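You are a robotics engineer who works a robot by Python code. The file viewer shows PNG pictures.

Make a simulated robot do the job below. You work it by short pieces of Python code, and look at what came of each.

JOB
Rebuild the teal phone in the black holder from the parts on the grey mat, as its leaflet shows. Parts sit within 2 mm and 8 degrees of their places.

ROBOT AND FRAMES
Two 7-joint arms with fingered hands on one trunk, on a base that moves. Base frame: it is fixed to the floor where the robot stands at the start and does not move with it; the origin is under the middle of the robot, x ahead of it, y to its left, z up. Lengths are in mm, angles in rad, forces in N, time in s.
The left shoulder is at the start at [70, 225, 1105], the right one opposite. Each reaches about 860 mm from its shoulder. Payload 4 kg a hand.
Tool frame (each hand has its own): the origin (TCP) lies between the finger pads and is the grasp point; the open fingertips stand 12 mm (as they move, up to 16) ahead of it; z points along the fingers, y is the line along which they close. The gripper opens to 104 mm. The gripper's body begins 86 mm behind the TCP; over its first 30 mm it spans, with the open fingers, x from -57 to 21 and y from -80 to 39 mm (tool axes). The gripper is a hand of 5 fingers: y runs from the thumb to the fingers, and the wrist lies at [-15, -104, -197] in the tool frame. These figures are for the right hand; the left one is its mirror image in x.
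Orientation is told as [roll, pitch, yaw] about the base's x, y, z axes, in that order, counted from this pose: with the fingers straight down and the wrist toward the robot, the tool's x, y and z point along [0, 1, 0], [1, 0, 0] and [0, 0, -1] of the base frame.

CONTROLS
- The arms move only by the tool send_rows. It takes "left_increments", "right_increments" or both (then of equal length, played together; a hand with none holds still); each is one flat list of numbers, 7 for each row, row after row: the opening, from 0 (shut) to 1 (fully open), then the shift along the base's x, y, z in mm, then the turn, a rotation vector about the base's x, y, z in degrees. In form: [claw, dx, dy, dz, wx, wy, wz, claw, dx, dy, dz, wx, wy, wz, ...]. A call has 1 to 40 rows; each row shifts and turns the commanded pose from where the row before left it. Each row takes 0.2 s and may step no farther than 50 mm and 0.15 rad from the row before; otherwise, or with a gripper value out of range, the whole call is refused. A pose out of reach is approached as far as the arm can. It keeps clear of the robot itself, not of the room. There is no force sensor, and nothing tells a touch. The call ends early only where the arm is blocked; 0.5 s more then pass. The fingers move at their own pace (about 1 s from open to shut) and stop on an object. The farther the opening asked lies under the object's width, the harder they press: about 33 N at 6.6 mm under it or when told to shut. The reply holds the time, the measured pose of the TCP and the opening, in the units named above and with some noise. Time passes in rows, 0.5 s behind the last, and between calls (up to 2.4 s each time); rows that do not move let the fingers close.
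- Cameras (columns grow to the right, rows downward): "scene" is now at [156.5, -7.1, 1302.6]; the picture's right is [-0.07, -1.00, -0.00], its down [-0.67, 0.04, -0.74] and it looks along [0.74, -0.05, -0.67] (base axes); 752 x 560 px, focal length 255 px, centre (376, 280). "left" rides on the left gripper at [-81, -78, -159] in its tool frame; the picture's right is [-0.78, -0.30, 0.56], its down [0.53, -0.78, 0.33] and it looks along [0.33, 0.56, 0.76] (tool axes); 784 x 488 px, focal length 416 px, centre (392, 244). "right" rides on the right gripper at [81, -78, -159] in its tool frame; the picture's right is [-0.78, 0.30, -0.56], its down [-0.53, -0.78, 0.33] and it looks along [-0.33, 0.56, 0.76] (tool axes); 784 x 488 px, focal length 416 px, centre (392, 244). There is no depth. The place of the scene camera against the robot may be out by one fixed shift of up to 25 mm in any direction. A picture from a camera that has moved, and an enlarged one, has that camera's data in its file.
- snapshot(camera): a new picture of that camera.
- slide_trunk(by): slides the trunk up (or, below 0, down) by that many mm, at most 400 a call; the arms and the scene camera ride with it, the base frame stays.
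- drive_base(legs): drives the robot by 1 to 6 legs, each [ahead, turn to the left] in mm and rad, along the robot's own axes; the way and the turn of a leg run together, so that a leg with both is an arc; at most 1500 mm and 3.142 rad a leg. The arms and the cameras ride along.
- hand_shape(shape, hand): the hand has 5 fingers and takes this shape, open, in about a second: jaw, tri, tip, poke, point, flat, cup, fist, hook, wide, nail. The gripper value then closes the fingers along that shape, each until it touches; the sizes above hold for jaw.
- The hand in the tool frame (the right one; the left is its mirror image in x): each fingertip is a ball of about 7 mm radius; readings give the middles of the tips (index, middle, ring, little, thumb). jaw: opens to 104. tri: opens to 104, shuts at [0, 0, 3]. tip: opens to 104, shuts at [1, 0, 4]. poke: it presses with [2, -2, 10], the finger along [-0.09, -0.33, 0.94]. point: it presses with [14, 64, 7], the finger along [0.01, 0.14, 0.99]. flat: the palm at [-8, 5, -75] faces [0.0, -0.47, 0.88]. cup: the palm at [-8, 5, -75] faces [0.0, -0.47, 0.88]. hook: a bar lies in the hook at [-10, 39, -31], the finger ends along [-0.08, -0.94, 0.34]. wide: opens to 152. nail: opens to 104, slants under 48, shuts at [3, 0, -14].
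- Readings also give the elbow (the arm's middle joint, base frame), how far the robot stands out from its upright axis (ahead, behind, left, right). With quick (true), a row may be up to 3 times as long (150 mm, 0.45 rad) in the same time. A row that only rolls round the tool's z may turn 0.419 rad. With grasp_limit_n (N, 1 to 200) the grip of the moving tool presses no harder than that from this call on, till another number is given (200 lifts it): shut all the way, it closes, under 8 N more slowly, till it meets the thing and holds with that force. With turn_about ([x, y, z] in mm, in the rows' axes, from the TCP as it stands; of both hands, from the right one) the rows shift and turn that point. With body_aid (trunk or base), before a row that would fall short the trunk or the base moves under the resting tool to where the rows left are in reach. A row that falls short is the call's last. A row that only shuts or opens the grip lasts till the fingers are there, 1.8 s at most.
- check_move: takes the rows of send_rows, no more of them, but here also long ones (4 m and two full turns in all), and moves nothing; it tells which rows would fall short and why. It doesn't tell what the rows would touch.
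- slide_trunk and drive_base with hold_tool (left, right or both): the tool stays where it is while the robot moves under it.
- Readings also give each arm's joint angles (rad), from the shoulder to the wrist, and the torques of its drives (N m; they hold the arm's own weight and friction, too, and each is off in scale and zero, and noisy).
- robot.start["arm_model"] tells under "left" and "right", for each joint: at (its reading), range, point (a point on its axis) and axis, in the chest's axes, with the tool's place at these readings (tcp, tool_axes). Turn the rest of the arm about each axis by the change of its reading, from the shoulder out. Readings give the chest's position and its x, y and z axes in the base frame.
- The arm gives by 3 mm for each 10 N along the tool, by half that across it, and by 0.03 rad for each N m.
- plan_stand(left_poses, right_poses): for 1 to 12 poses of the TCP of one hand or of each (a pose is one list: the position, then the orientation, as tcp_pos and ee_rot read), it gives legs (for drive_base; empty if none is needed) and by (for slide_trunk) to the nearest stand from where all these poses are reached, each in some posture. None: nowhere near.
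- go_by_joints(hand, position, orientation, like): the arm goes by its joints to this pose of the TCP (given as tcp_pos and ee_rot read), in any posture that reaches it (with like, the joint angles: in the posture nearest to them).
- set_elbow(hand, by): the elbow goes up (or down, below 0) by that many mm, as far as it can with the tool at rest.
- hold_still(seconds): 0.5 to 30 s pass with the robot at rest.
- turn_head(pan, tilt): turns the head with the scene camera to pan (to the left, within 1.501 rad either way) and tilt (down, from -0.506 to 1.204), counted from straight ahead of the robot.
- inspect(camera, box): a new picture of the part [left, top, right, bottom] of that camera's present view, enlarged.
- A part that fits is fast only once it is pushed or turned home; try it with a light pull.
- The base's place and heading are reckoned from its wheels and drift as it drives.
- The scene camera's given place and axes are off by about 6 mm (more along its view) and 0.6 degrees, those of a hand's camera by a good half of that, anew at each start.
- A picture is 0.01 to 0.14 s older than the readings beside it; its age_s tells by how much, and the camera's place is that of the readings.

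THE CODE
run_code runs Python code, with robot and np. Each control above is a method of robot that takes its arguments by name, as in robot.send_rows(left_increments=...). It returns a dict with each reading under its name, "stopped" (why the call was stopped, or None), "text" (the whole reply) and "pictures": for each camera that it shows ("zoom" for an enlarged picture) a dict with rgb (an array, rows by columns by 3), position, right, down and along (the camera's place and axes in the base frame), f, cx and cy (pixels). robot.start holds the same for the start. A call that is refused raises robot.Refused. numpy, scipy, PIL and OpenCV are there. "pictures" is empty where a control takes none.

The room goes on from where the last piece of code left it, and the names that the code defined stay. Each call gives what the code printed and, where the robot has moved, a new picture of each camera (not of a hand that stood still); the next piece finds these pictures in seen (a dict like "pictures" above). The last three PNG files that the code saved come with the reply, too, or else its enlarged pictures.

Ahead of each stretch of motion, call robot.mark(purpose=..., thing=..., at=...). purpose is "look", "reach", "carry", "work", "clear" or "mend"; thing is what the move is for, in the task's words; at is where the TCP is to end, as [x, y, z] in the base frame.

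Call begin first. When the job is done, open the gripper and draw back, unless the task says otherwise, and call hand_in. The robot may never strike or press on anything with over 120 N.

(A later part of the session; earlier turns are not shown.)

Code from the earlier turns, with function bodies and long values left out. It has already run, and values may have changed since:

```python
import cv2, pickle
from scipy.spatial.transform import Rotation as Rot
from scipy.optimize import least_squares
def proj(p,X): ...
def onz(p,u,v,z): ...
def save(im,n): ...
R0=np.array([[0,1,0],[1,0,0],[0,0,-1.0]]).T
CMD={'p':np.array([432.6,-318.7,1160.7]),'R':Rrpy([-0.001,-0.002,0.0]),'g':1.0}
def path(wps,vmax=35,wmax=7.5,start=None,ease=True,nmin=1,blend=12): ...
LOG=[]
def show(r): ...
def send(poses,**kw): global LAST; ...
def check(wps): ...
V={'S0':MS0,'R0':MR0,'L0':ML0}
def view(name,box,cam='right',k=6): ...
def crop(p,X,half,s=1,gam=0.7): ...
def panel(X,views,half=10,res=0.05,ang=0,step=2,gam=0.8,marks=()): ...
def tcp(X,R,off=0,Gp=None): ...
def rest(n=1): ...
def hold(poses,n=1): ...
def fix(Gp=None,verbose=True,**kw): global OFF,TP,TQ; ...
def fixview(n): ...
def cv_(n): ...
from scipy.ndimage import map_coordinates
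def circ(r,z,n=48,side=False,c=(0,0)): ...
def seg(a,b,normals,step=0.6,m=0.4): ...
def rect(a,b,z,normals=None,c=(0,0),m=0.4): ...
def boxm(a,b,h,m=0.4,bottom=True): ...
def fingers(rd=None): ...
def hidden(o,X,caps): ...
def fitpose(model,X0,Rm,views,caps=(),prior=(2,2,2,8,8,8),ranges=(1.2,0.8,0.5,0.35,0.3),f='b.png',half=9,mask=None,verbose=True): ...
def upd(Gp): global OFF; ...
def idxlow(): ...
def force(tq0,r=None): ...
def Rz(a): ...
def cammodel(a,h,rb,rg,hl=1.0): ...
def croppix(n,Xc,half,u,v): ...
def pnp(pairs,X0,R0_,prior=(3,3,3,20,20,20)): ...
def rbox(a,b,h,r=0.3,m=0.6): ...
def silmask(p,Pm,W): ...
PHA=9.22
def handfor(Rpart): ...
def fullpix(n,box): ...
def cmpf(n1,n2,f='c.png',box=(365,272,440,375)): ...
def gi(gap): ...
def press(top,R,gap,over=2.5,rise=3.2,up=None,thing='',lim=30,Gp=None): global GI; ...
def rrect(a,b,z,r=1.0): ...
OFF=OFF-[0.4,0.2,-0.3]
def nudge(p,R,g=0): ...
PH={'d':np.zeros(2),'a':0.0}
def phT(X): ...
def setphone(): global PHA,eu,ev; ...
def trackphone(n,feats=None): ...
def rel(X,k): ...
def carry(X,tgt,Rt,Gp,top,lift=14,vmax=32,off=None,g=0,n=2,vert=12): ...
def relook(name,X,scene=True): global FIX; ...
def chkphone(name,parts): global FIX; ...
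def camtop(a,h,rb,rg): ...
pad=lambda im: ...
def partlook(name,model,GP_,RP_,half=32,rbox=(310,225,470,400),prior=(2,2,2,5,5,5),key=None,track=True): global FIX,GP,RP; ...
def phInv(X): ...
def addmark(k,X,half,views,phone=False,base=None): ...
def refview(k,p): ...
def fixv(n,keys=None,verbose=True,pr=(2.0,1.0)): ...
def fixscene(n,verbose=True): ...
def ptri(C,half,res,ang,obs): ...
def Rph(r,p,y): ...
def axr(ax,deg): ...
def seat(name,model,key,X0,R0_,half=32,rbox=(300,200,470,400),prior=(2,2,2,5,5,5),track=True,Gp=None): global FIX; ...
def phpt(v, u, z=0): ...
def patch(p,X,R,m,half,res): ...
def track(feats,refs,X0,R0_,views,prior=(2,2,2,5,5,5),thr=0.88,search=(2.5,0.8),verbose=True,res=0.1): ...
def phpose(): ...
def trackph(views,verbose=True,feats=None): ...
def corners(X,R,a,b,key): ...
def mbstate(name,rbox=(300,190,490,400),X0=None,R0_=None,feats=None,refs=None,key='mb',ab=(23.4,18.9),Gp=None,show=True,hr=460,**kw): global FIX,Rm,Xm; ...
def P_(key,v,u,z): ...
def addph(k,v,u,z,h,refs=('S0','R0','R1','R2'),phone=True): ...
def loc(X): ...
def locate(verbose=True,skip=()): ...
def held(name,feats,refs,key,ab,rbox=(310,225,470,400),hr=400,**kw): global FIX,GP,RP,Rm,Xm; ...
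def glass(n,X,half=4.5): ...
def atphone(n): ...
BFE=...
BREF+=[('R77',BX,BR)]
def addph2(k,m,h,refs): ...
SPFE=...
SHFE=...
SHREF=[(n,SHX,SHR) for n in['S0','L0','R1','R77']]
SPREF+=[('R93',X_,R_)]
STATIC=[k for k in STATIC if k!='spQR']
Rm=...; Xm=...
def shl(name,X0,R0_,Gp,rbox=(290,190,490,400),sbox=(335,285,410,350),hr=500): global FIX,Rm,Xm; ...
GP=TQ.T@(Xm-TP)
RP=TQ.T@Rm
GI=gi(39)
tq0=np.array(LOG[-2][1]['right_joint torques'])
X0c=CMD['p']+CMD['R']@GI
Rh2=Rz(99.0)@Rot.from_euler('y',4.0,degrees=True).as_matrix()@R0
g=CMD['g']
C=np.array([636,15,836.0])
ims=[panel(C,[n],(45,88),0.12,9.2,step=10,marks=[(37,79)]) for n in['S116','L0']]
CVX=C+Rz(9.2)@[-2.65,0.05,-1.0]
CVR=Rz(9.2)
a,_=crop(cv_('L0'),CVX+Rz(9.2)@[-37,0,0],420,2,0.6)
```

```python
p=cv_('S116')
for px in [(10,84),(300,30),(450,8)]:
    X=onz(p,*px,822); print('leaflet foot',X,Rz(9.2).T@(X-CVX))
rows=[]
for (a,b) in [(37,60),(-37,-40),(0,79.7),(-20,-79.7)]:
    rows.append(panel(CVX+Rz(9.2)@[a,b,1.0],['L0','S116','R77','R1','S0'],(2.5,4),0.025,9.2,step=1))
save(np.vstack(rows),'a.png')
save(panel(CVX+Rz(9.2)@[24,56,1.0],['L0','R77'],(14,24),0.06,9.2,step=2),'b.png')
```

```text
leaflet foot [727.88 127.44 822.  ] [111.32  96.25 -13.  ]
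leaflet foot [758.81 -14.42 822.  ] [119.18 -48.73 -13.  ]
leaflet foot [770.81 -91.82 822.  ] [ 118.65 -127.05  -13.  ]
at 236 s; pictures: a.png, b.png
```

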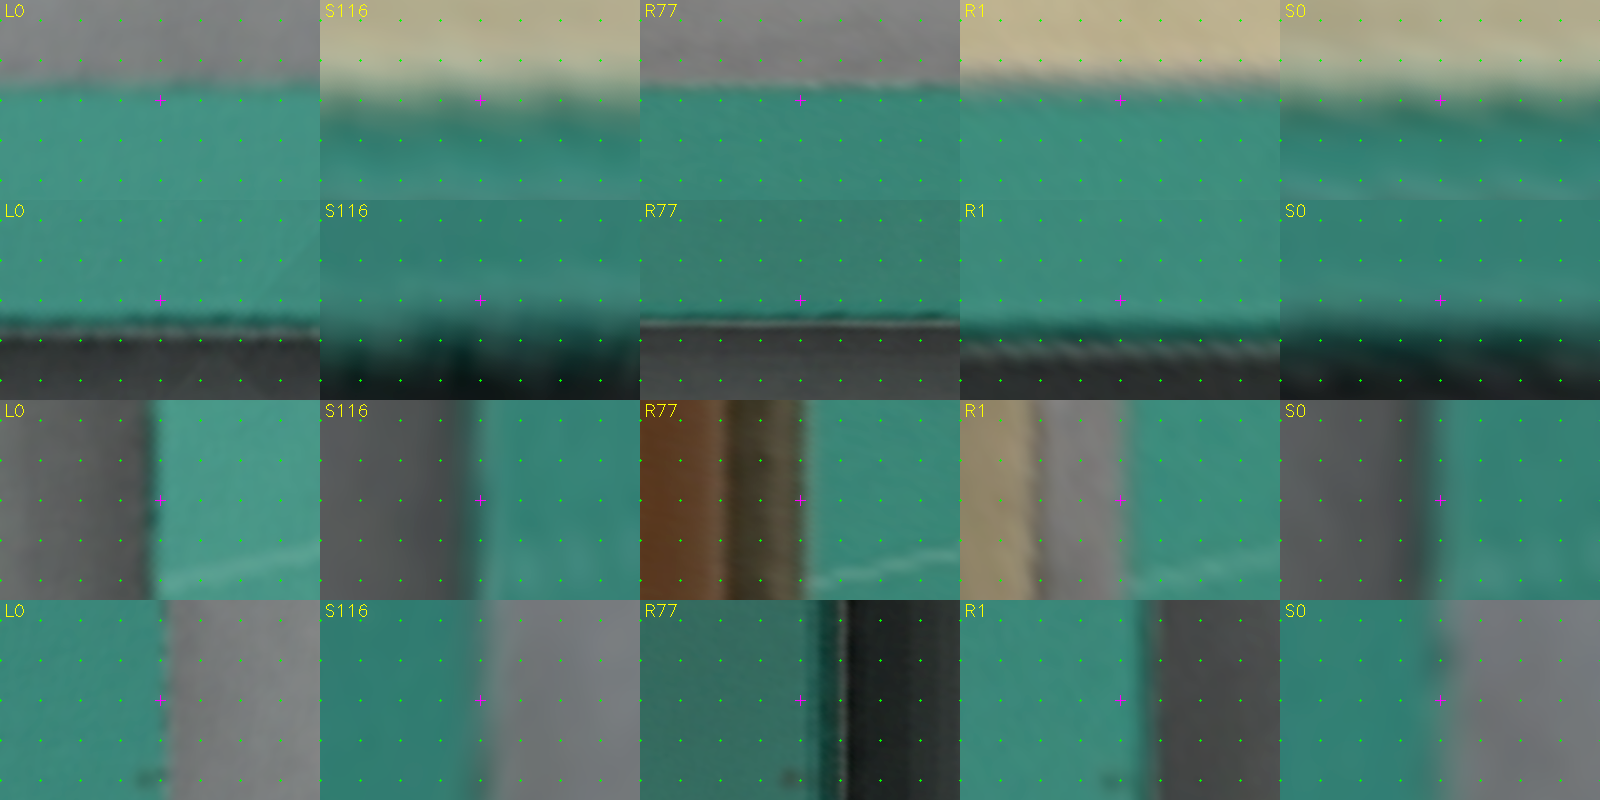

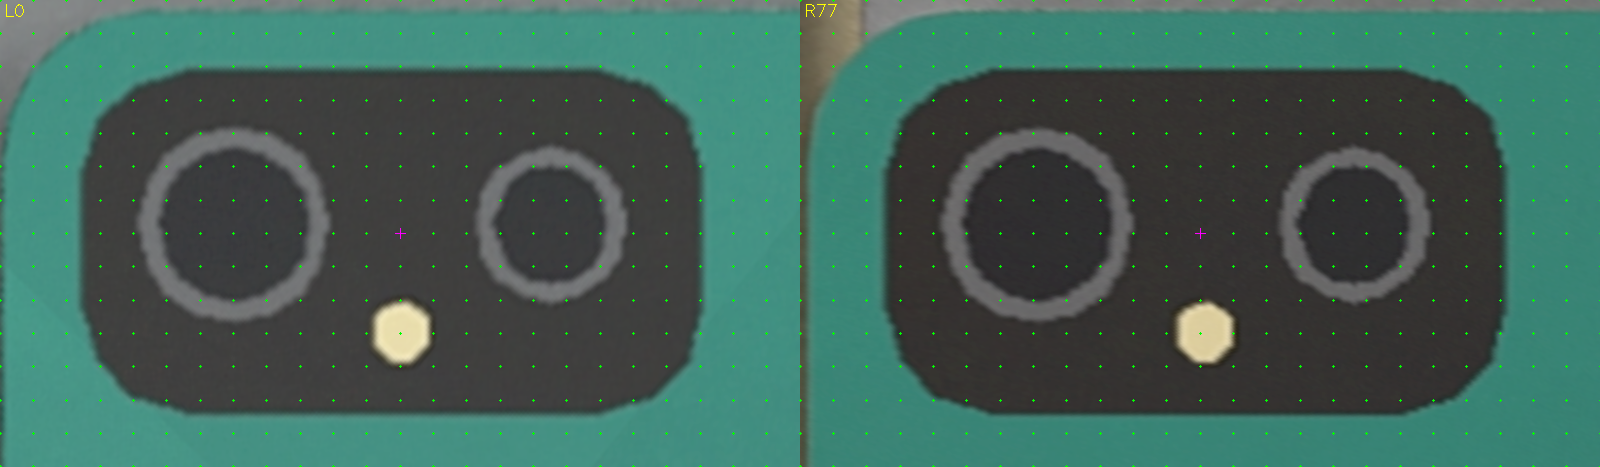

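```python
CVX=CVX+Rz(9.2)@[-0.02,-0.08,0]
CVREF=[(n,CVX.copy(),CVR.copy()) for n in('L0','R77','S116')]
CVFE=[((24.55,66.0,1),6.5),((24.55,46.9,1),5.2),((18.1,55.9,1),2.8),((31.2,72.3,1),3),((31.5,40.5,1),3.2),((15.5,72.5,1),3.2),((15.5,40.5,1),3.2)]
CA,CB=37.35,79.78
CVE=[(np.array([s*CA,u,1.0]),np.array([s,0,0.])) for s in(-1,1) for u in np.arange(-68,69,3.0)]+[(np.array([v,s*CB,1.0]),np.array([0,s,0.])) for s in(-1,1) for v in np.arange(-26,27,3.0)]
def isteal(c): return (c[...,1]>1.45*c[...,0])&(c[...,2]>1.3*c[...,0])&(c[...,1]>35)
def cvfit(views,X0,R0_,prior=(2,2,2,5,5,5),ranges=(2.0,1.0,0.7),verbose=True,skip=None):
    x=np.zeros(6); pose=lambda x:(X0+x[:3],Rot.from_rotvec(np.radians(x[3:])).as_matrix()@R0_)
    cams={n:cv_(n) for n in views}; RC=[(cv_(n),X,R) for n,X,R in CVREF]; res=0.1
    for it,sr in enumerate((4.0,)+tuple(ranges)):
        X,R=pose(x); ob=[]; eo=[]
        for n,p in cams.items():
            mpp=((X-p['position'])@p['along'])/p['f']
            order=[r for r in RC if (r[0]['cam']=='scene')==(p['cam']=='scene')]
            for i,(m,h) in enumerate(CVFE):
                m=np.array(m,float); B=patch(p,X,R,m,h+max(sr,0.8),res)
                if B is None: continue
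                for q,Xr,Rr_ in order:
                    A=patch(q,Xr,Rr_,m,h,res)
                    if A is None: continue
                    c=cv2.matchTemplate(B,A,cv2.TM_CCOEFF_NORMED); a,b=np.unravel_index(np.argmax(c),c.shape)
                    if not(0<a<c.shape[0]-1 and 0<b<c.shape[1]-1) or c[a,b]<0.88: continue
                    da=0.5*(c[a-1,b]-c[a+1,b])/(c[a-1,b]-2*c[a,b]+c[a+1,b]); db=0.5*(c[a,b-1]-c[a,b+1])/(c[a,b-1]-2*c[a,b]+c[a,b+1])
                    o=(c.shape[0]-1)/2; ob.append((n,i,m,proj(p,X+R@(m+[-(a+da-o)*res,-(b+db-o)*res,0]))[0],mpp)); break
            if it==0 and len(ob)>2: continue
            im=p['rgb'].astype(np.float32); H,W=im.shape[:2]; pad=0.6+2.5*mpp
            ss=np.arange(-sr-pad,sr+pad,0.05)
            for m,nn in CVE:
                if skip and skip(n,m): continue
                t=np.array([-nn[1],nn[0],0]); pr_=0; ok=True
                for k in(-1,-.5,0,.5,1):
                    uv=proj(p,X+(m+k*t+ss[:,None]*nn)@R.T)-0.5
                    if uv.min()<4 or uv[:,0].max()>W-5 or uv[:,1].max()>H-5: ok=False; break
                    pr_=pr_+np.stack([map_coordinates(im[...,c],[uv[:,1],uv[:,0]],order=1) for c in range(3)],-1)/5
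                if not ok: continue
                c0=pr_[:8].mean(0)
                if not isteal(c0): continue
                d=np.linalg.norm(pr_-c0,axis=1); j=np.argmax(d>max(9,0.12*np.linalg.norm(c0)))
                if j==0: continue
                w=int((0.1+1.6*mpp)/0.05); top=d[j:j+w+1].max(); j=np.argmax(d>top/2)
                if abs(ss[j])>sr: continue
                e=proj(p,X+R@(m+ss[j]*nn))[0]; tt=proj(p,X+R@(m+ss[j]*nn+t))[0]-e; tt/=np.linalg.norm(tt); nrm=np.array([-tt[1],tt[0]])
                eo.append((n,m,e,nrm,mpp,nn))
        def rs(x):
            X,R=pose(x)
            return np.concatenate([x/np.array(prior)]+[(proj(cams[n],X+R@m)[0]-uv)*mpp/(0.06+0.15*mpp) for n,i,m,uv,mpp in ob]+[[(proj(cams[n],X+R@m)[0]-e)@nr*mpp/(0.15+1.2*mpp)] for n,m,e,nr,mpp,_ in eo])
        s=least_squares(rs,x,loss='cauchy',f_scale=1.2); x=s.x
    sd=np.sqrt(np.diag(np.linalg.pinv(s.jac.T@s.jac)))
    if verbose:
        print('cover feats',{n:[i for k,i,*_ in ob if k==n] for n in views},'edges',{n:[sum(1 for k,m,e,nr,mp,nn in eo if k==n and nn@d>0.5) for d in([-1,0,0],[1,0,0],[0,1,0],[0,-1,0])] for n in views},'rms',np.sqrt((s.fun[6:]**2).mean()).round(2),'sd',sd)
    return pose(x)
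for vs in(['L0','S116'],['R77','S116'],['R77','L0']):
    X,R=cvfit(vs,CVX+[0.5,-0.5,0.3],Rz(9.6)); print(Rz(9.2).T@(X-CVX),Rot.from_matrix(CVR.T@R).as_euler('xyz',degrees=True))
GC=np.array([0.3,-0.5,2.2]); Rc=Rz(9.2)@Rot.from_euler('y',-0.6,degrees=True).as_matrix()@R0
print('finger - thumb height',(Rc@np.array([0,44,2.8]))[2]-(Rc@np.array([0,-45,1.7]))[2])
pre=tcp(CVX+[0,0,30],Rc,0,GC)
ps=path([(CMD['p']+[0,0,22],CMD['R'],CMD['g']),(CMD['p']+[20,10,36],CMD['R'],0.6),(pre,Rc,1.0)],vmax=36,wmax=8,blend=10)
print(len(ps)); check(ps+[(tcp(CVX,Rc,0,GC),Rc,0.8)])
```

```text
cover feats {'L0': [0, 1, 2, 3, 4, 5, 6], 'S116': [0, 1, 2, 3, 4, 5, 6]} edges {'L0': [46, 46, 18, 18], 'S116': [46, 46, 18, 18]} rms 0.2 sd [0.07 0.03 0.12 0.11 0.1  0.07]
[ 0.03  0.   -0.14] [ 0.06 -0.02 -0.01]
cover feats {'R77': [0, 1, 2, 3, 4, 5, 6], 'S116': [0, 1, 2, 3, 4, 5, 6]} edges {'R77': [46, 26, 18, 18], 'S116': [46, 46, 18, 18]} rms 0.24 sd [0.03 0.04 0.06 0.04 0.09 0.03]
[ 0.06  0.02 -0.18] [ 0.03 -0.02 -0.01]
cover feats {'R77': [0, 1, 2, 3, 4, 5, 6], 'L0': [0, 1, 2, 3, 4, 5, 6]} edges {'R77': [46, 26, 18, 18], 'L0': [46, 46, 18, 18]} rms 0.18 sd [0.03 0.03 0.05 0.04 0.09 0.03]
[ 0.06 -0.01 -0.14] [-0.01 -0.07  0.  ]
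finger - thumb height -0.16795089995618762
17
at 236 s; pictures: scene
```

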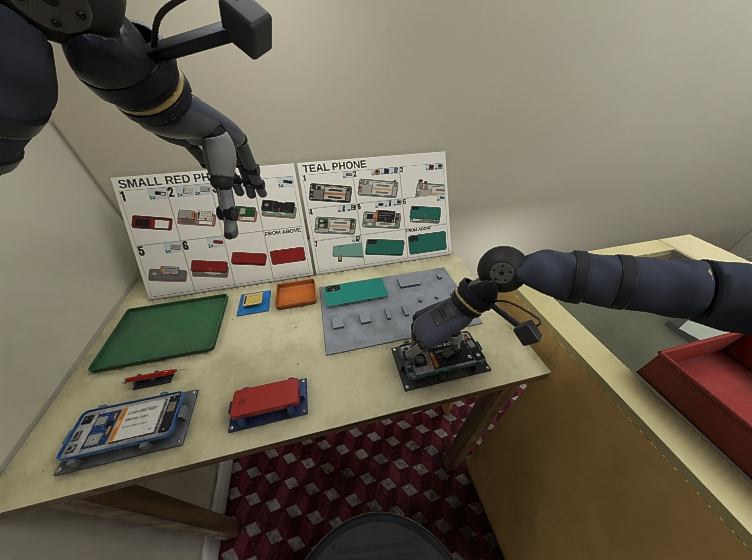

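```python
print(check(ps+[(tcp(CVX,Rc,0,GC),Rc,0.8)]))
print([ (np.round(p[0]).tolist(),round(p[2],2)) for p in ps])
```

```text
every row is in reach
right fingertips at the last pose, as now bent (base frame): [[658.0, 21.0, 851.0], [631.0, 6.0, 884.0], [630.0, -11.0, 892.0], [631.0, -23.0, 898.0], [607.0, 12.0, 850.0]]
[([417.0, -138.0, 840.0], np.float64(0.38)), ([417.0, -137.0, 852.0], np.float64(0.38)), ([429.0, -132.0, 866.0], np.float64(0.51)), ([446.0, -121.0, 871.0], np.float64(0.62)), ([463.0, -109.0, 871.0], np.float64(0.65)), ([480.0, -96.0, 870.0], np.float64(0.69)), ([498.0, -84.0, 870.0], np.float64(0.72)), ([515.0, -71.0, 870.0], np.float64(0.76)), ([532.0, -59.0, 869.0], np.float64(0.79)), ([549.0, -46.0, 869.0], np.float64(0.83)), ([567.0, -34.0, 869.0], np.float64(0.86)), ([584.0, -21.0, 868.0], np.float64(0.9)), ([601.0, -9.0, 868.0], np.float64(0.93)), ([616.0, 1.0, 868.0], np.float64(0.96)), ([626.0, 8.0, 867.0], np.float64(0.98)), ([632.0, 13.0, 867.0], np.float64(1.0)), ([634.0, 14.0, 867.0], np.float64(1.0))]
at 236 s; pictures: scene
```

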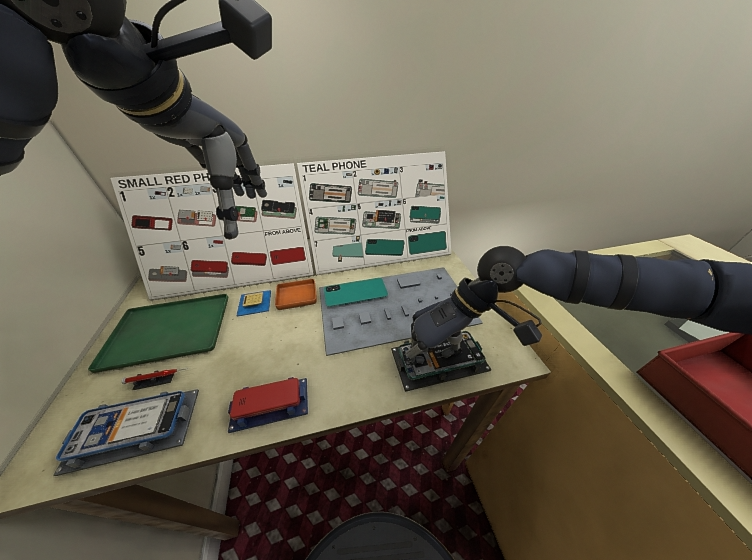

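```python
ps=[(p,R,min(g,0.38) if i<3 else g) for i,(p,R,g) in enumerate(ps)]
robot.mark(purpose="clear", thing="shield", at=[float(x) for x in ps[2][0]])
robot.mark(purpose="reach", thing="back cover", at=[float(x) for x in tcp(CVX,Rc,0,GC)])
send(ps,grasp_limit_n=8)
LAST=robot.hand_shape(shape='tri',hand='right'); CMD['g']=1.0; show(LAST)
FIX=STATIC; view('S117',[315,260,510,400],'scene'); fixscene('S117'); trackph(['S117'])
X=fix(GC); view('R117',[170,100,560,480],'right'); fixview('R117')
Xm,Rm=cvfit(['R117','S117'],CVX,CVR); print(Rz(9.2).T@(Xm-CVX),Rot.from_matrix(CVR.T@Rm).as_euler('xyz',degrees=True),'in tool',TQ.T@(Xm-TP))
for nm,fe,rf,key,z in(('shield',SHFE,SHREF,'mb',2.7),('speaker',SPFE,SPREF,'sub',1.9),('battery',BFE,BREF,'bat',0)):
    Xb,Rb=track(fe,rf,P_(key,0,0,z),Rz(PHA),['S117'],prior=(2,2,0.05,0.05,0.05,3),verbose=False); print(nm,rel(Xb,key),Rot.from_matrix(Rz(PHA).T@Rb).as_euler('xyz',degrees=True))
save(crop(cv_('S117'),P_('bat',0,16,0),300,2.4,0.75)[0],'b.png')
```

```text
t 239.8 tcp [634.2, 15.7, 865.0] err [ 0.31  1.38 -2.21] rpy [ 0.11 -0.34  9.17] gap 99.5 tips [-0.3 57.8  2.5] [  0.3 -59.3   0.9] stop None
   q [1.689, 0.237, -1.874, 1.435, 1.089, -1.026, 1.26] tq [18.99, -0.09, 6.26, -0.44, -0.83, 0.1, -0.15] elbow [393.6, -283.9, 1138.2] chest [0.3, 0.8, 1105.3]
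t 240.7 tcp [634.3, 15.3, 865.1] err [ 0.41  0.98 -2.11] rpy [ 0.   -0.46  9.17] gap 97.0 tips [ 8.6 57.9  3.4] [ -0.5 -58.8   1.8] stop None
   q [1.689, 0.239, -1.874, 1.436, 1.087, -1.025, 1.258] tq [19.56, 0.27, 6.45, -0.32, -0.79, 0.12, -0.13] elbow [393.6, -283.9, 1138.2] chest [0.3, 0.8, 1105.3]
S117 marks ['spot2', 'spot3', 'spot4', 'spot5', 'spot6', 'spot8', 'spot9', 'sim', 'covL', 'covR', 'post2', 'scrNR'] x [ 0.17  0.28 -0.03 -0.3   0.1   0.08] rms 0.6
track n {'S117': [21, 22, 23, 24, 27, 28, 29]} rms 0.8 sd [0.09 0.05 0.   0.   0.   0.05]
phone [-0.07  0.38] 0.45
locate ['covL', 'covR'] shift [-1.08 -0.77 -0.7 ] sd [0.47 0.1  0.81] rms 0.01 []
grip point [632.85  14.75 863.32] off [-0.51  0.2  -1.68] rpy [ 0.   -0.38  9.28]
cover feats {'R117': [0, 1, 2, 3, 4, 5, 6], 'S117': [0, 1, 2, 3, 4, 5, 6]} edges {'R117': [32, 40, 17, 1], 'S117': [41, 39, 18, 18]} rms 0.3 sd [0.06 0.02 0.12 0.11 0.11 0.06]
[ 0.17 -0.04 -0.29] [ 0.13 -0.07  0.09] in tool [-0.02 -0.05 30.81]
shield [-0.1 -0.1  2.7] [ 0.   -0.   -0.63]
speaker [ 0.08 -0.03  1.9 ] [ 0.   -0.02  0.98]
battery [-0.05 -0.23  0.01] [-0.01 -0.02  0.05]
at 241 s; pictures: scene, right, b.png
```

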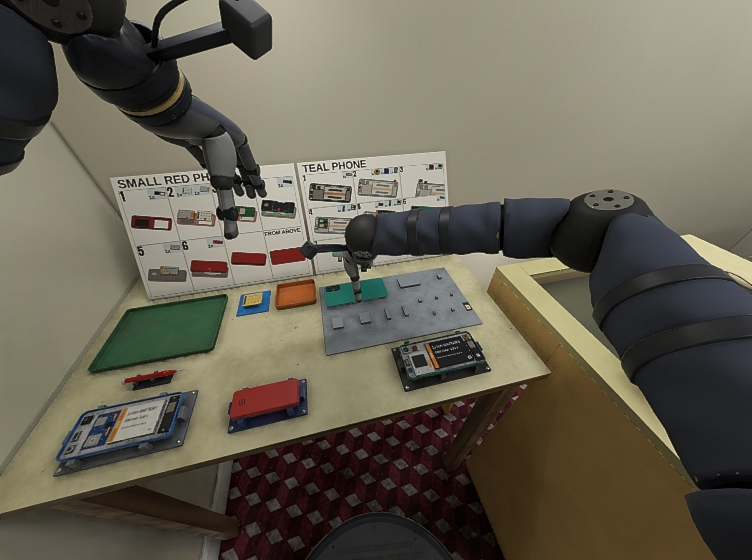

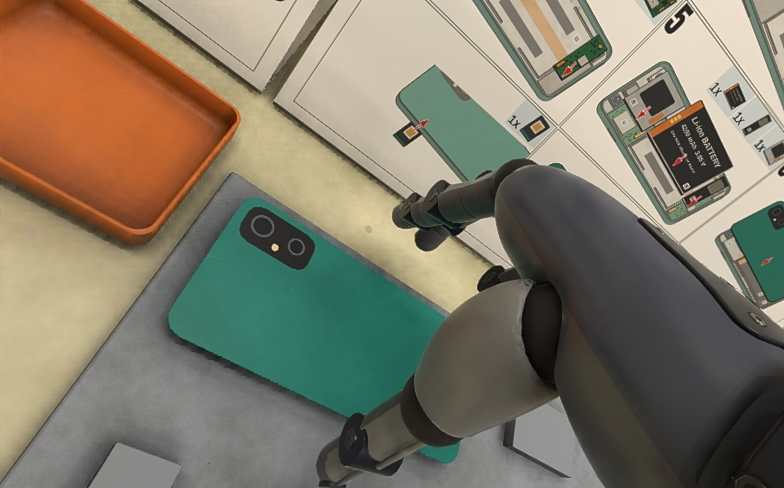

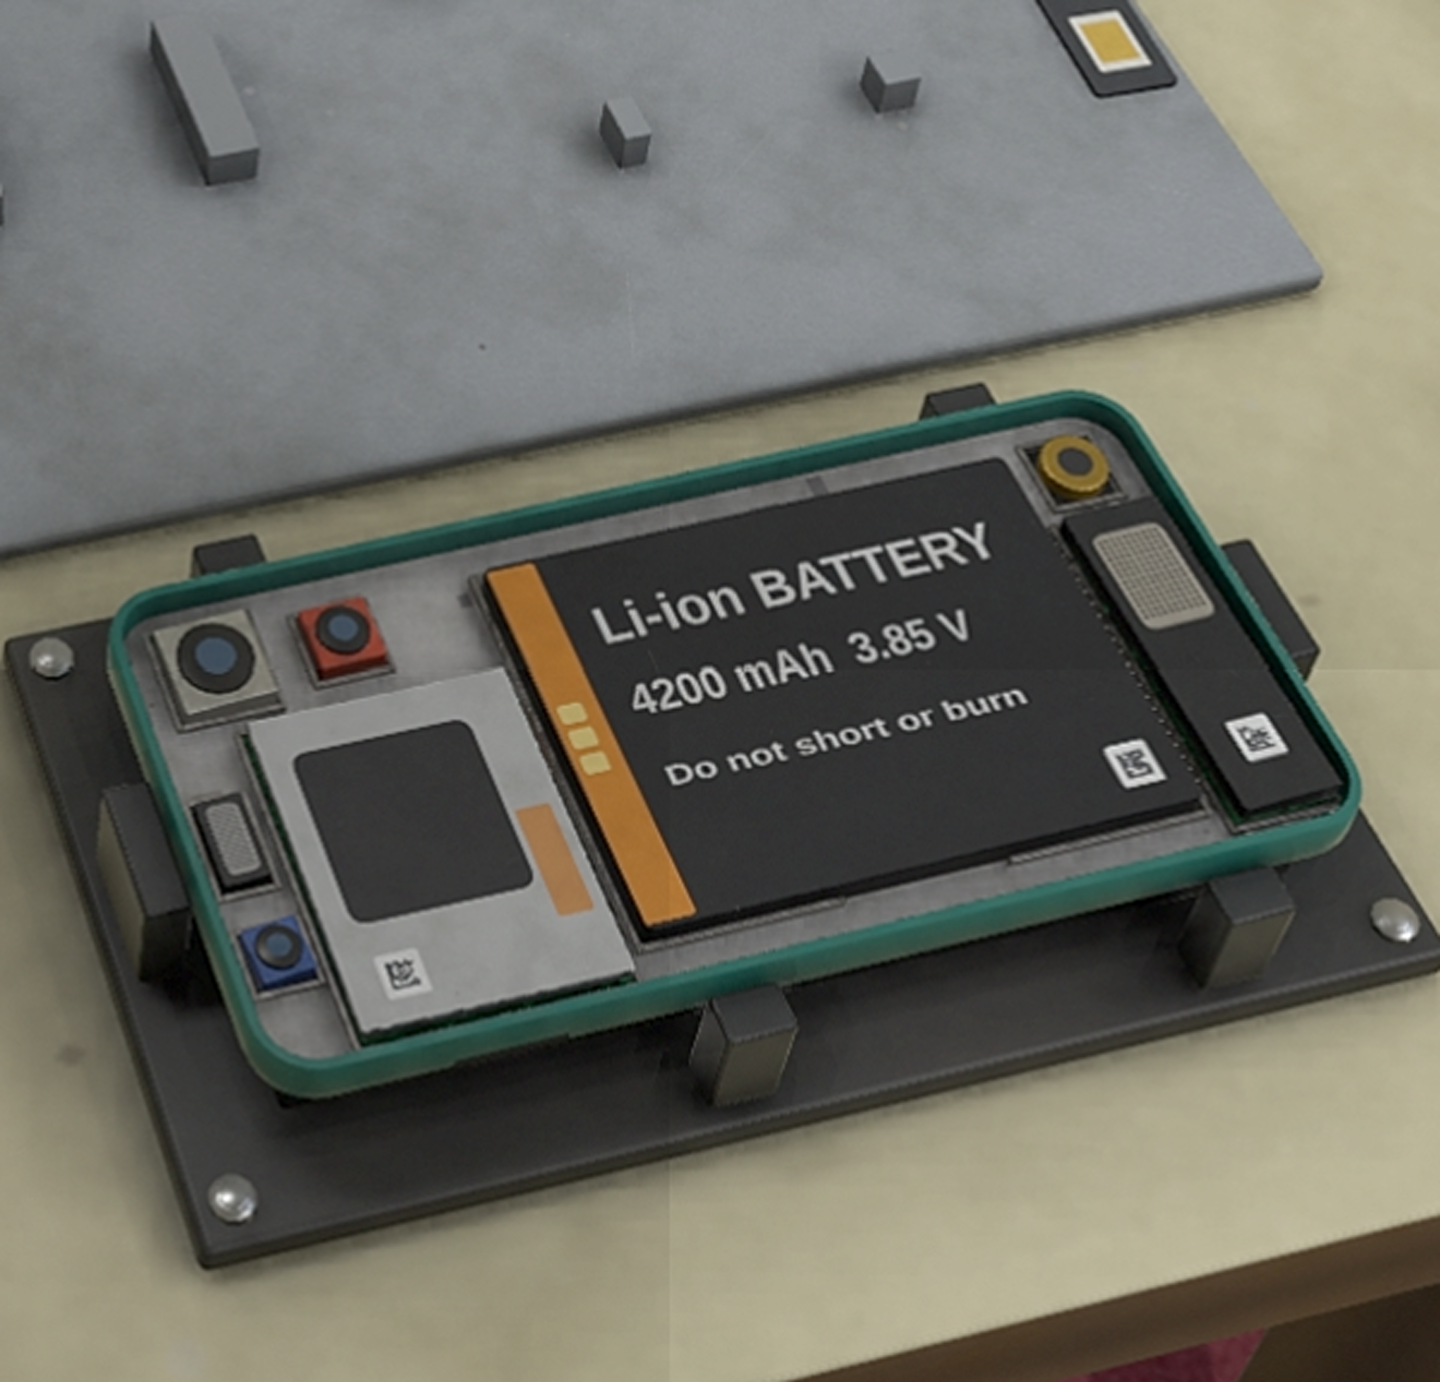

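```python
m=view('tmp',[580,50,760,240],'right'); save(np.rot90(m['rgb'],1).copy(),'a.png')
m=view('tmp',[380,50,570,180],'right'); save(m['rgb'],'b.png')
m=view('tmp',[470,0,680,110],'right'); save(m['rgb'],'c.png')
```

```text
at 241 s; pictures: a.png, b.png, c.png
```

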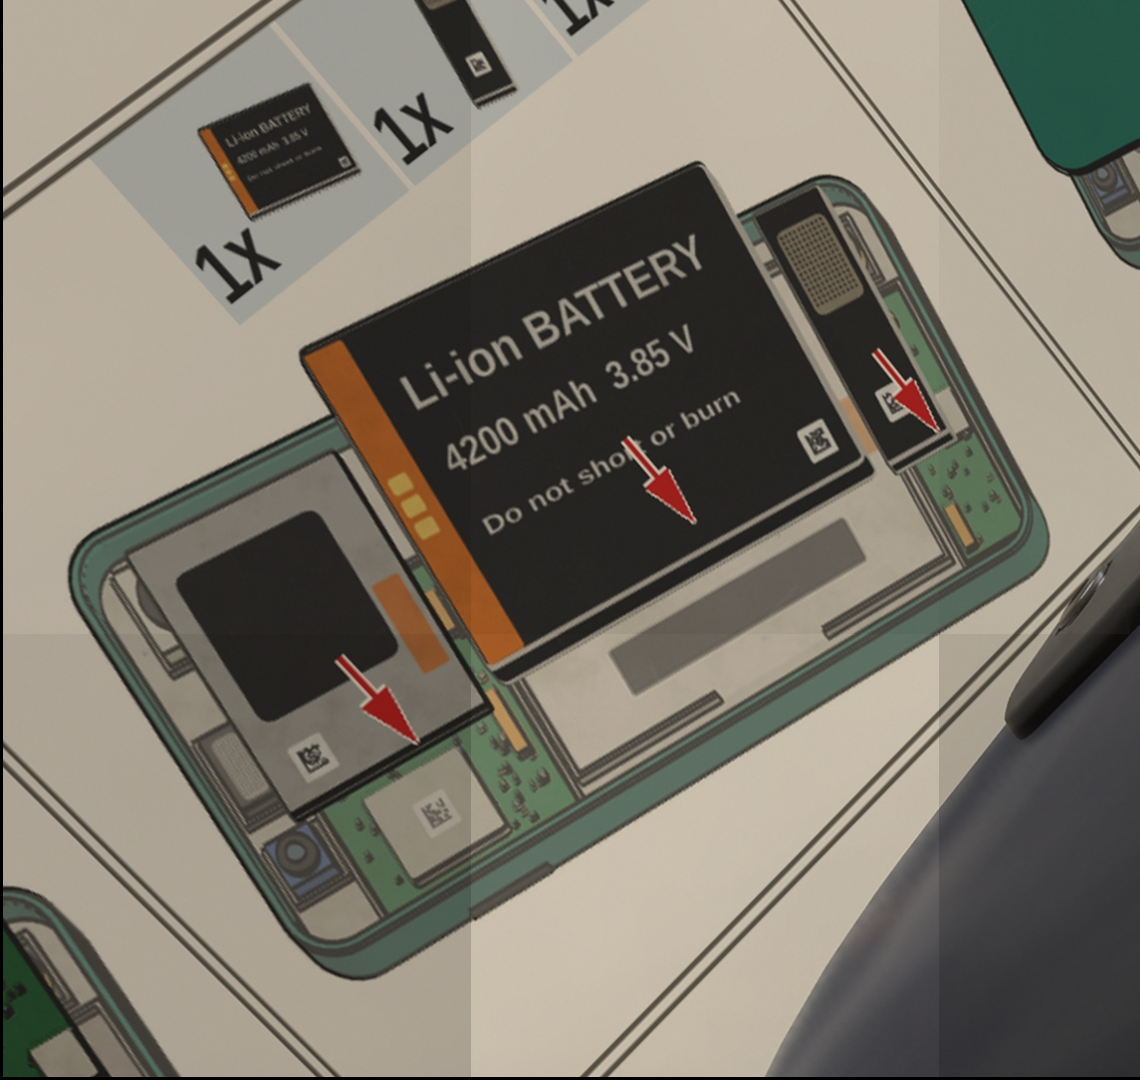

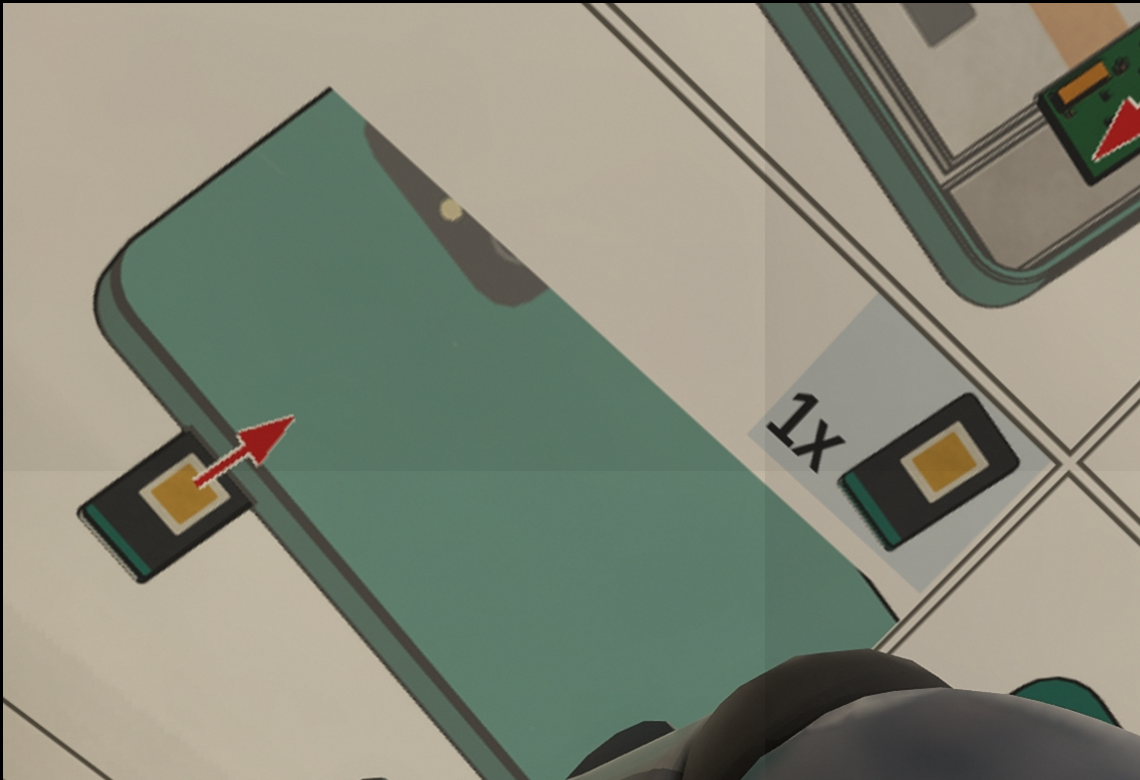

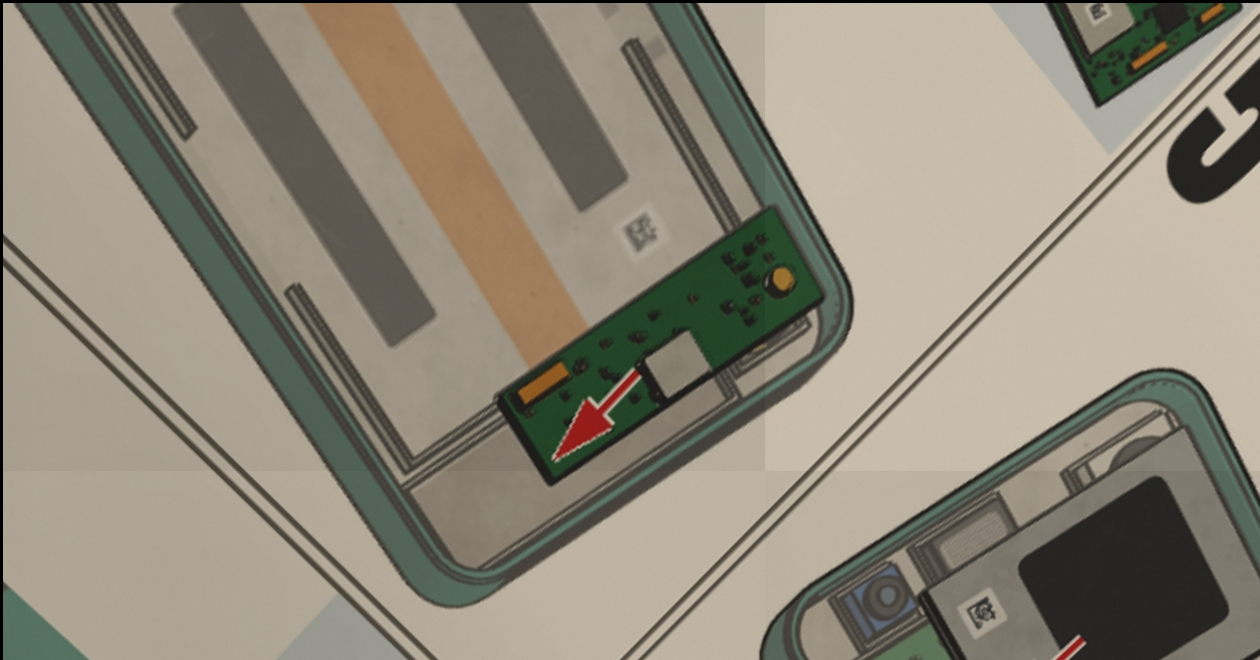

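```python
print(PH,PHA)
Xp,Rp=phpose(); CT=Xp+Rp@[0,16.55,5.0]; print(CT)
rows=[]
for (a,b) in [(37.35,62),(37.35,-68),(-37.35,66),(-37.35,-40),(20,79.78),(-20,79.78),(-20,-79.78),(20,-79.78)]:
    rows.append(panel(CT+Rp@[a,b,0],['S117','R105','R113','R114','R103','R108'],(2.4,3.2),0.025,PHA,step=1))
save(np.vstack(rows),'a.png')
```

```text
{'d': array([-0.07,  0.38]), 'a': np.float64(0.4457715128497721)} 9.665771512849773
[ 426.75 -155.51  850.34]
at 241 s; pictures: a.png
```

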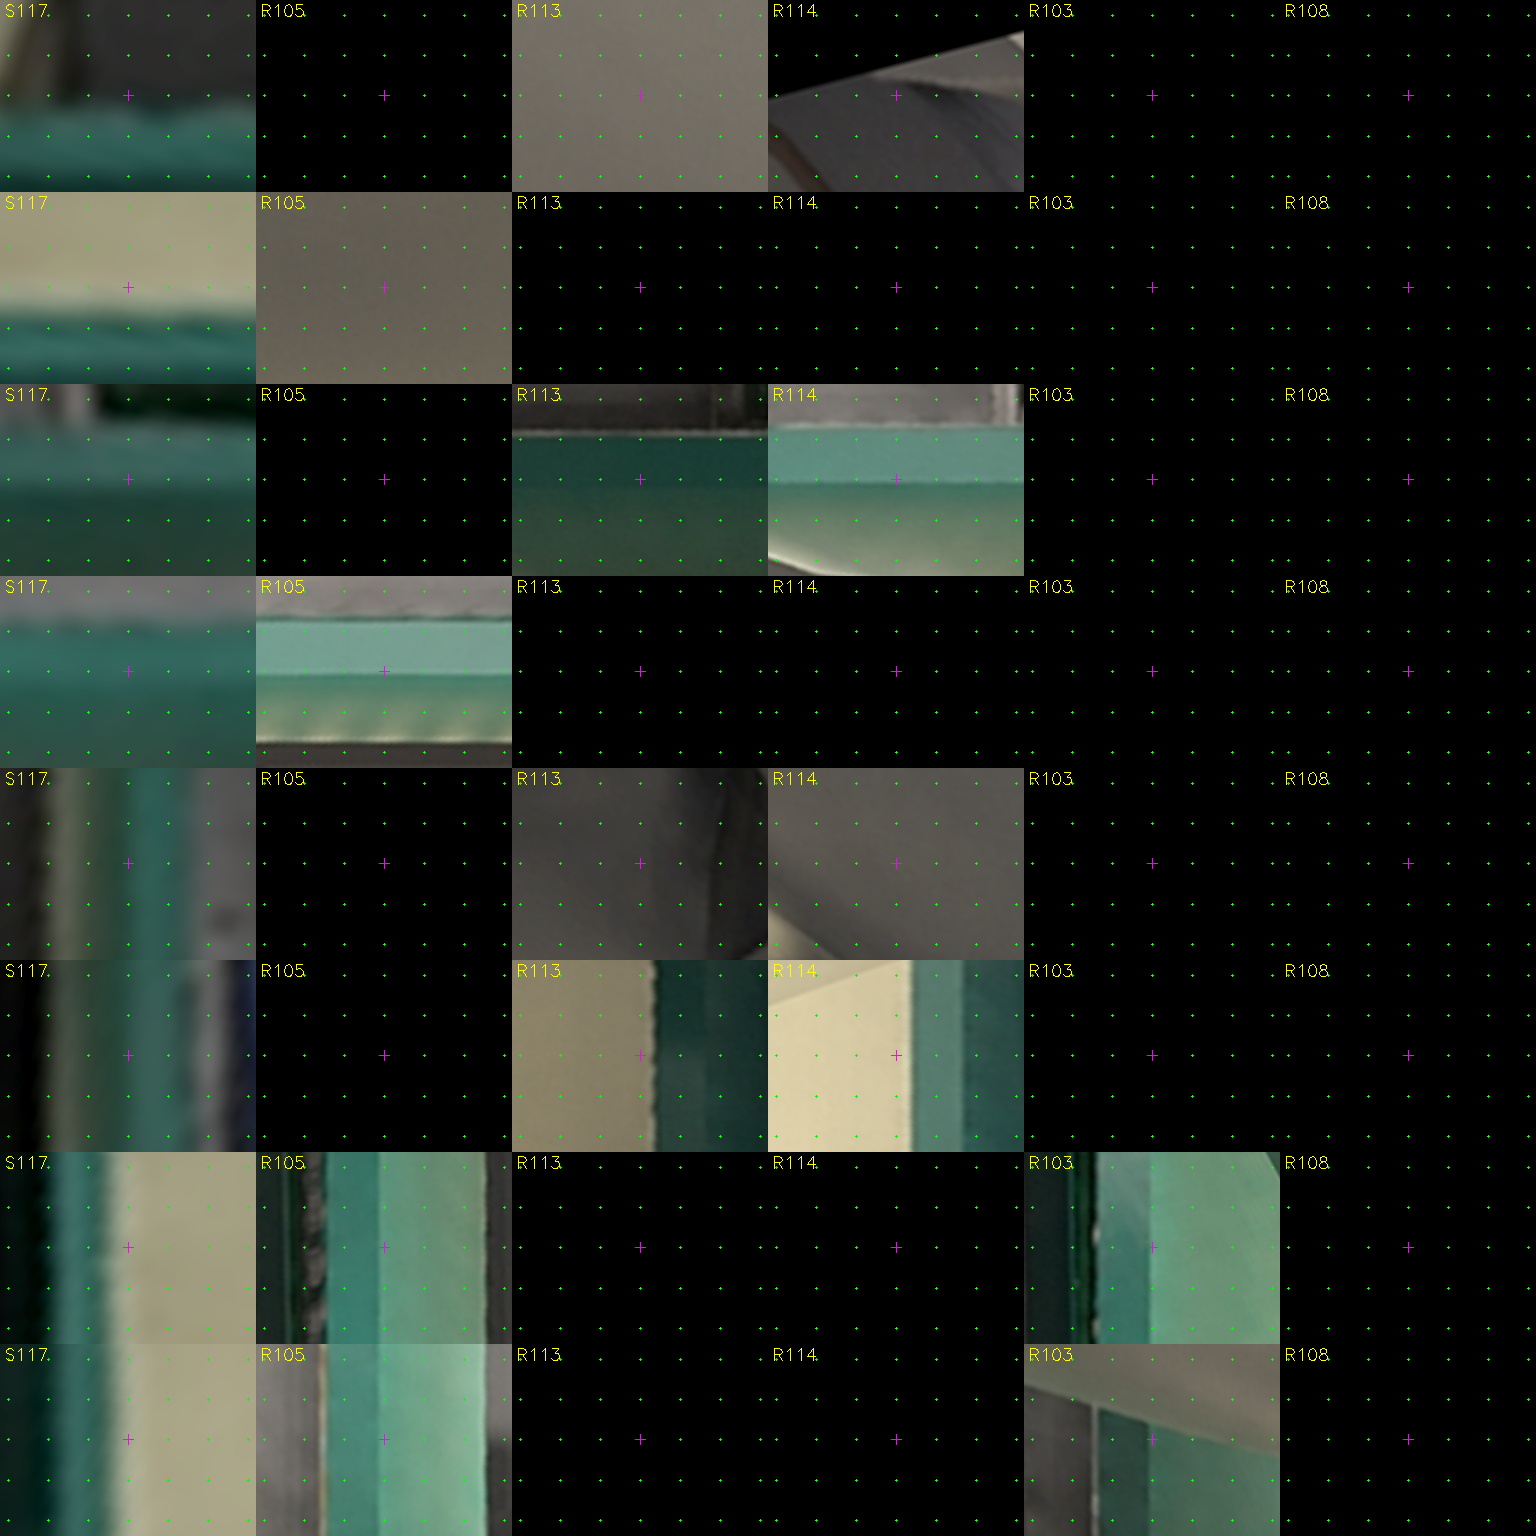

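```python
CT0=np.array([-0.15,16.43,5.0])
Xo,Ro=cvfit(['R117'],CVX,CVR,prior=(3,3,3,0.3,0.3,2)); print('single view: in tool',TQ.T@(Xo-TP),Xo-CVX)
X=upd(GC); g=85/104
tg=CVX+[0,0,0.3]
ps=path([(tcp(tg+[0,0,12],Rc,OFF,GC),Rc,g),(tcp(tg,Rc,OFF,GC),Rc,g)],vmax=9,blend=1)
send(hold(ps,1))
def cvl(name,X0,R0_,sbox=(315,260,510,400),rbox=(150,90,560,488),show=True,**kw):
    global Xm,Rm,GP,RP
    view('S'+name,list(sbox),'scene'); fixscene('S'+name,False)
    X=fix(GC); view('R'+name,list(rbox)); fixview('R'+name)
    Xm,Rm=cvfit(['R'+name,'S'+name],X0,R0_,**kw); GP=TQ.T@(Xm-TP); RP=TQ.T@Rm
    print('cover',Xm,Rot.from_matrix(Rm).as_euler('xyz',degrees=True),'in tool',GP)
    Xo,Ro=cvfit(['R'+name],Xm,Rm,verbose=False,**kw); print('hand camera alone: in tool',TQ.T@(Xo-TP),Rot.from_matrix(Ro).as_euler('xyz',degrees=True))
    if show:
        save(cv2.resize(V['R'+name]['rgb'],None,fx=0.6,fy=0.6,interpolation=cv2.INTER_AREA),'a.png'); save(crop(cv_('S'+name),Xm,260,2.4,0.75)[0],'b.png')
cvl('118',CVX,CVR)
```

```text
cover feats {'R117': [0, 1, 2, 3, 4, 5, 6]} edges {'R117': [32, 40, 17, 1]} rms 0.32 sd [0.08 0.03 0.22 0.14 0.19 0.07]
single view: in tool [-0.01 -0.1  30.6 ] [ 0.11 -0.01 -0.08]
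t 242.6 tcp [634.0, 16.5, 837.0] err [-0.4   2.38 -2.19] rpy [ 0.11 -0.46  9.17] gap 89.1 tips [ 9.4 47.5  6. ] [ -0.2 -51.4   2.8] stop None
   q [1.637, 0.23, -1.89, 1.419, 1.031, -0.998, 1.285] tq [19.2, -0.63, 6.26, -0.4, -0.8, 0.12, -0.08] elbow [393.4, -282.5, 1120.9] chest [0.3, 0.8, 1105.3]
locate ['covL', 'covR'] shift [-0.28  0.71 -0.1 ] sd [0.43 0.07 0.62] rms 0.01 []
grip point [633.18  14.9  834.42] off [-0.71  0.56 -2.57] rpy [ 0.03 -0.56  9.19]
cover feats {'R118': [0, 1, 2, 3, 4, 5, 6], 'S118': [0, 1, 2, 3, 4, 5, 6]} edges {'R118': [28, 37, 18, 3], 'S118': [40, 31, 18, 18]} rms 0.34 sd [0.06 0.03 0.1  0.08 0.11 0.06]
cover [633.57  14.56 834.64] [0.12 0.02 9.22] in tool [-0.11 -0.16  1.98]
hand camera alone: in tool [-0.13 -0.11  2.11] [-0.05 -0.19  9.15]
at 243 s; pictures: scene, right, a.png, b.png
```

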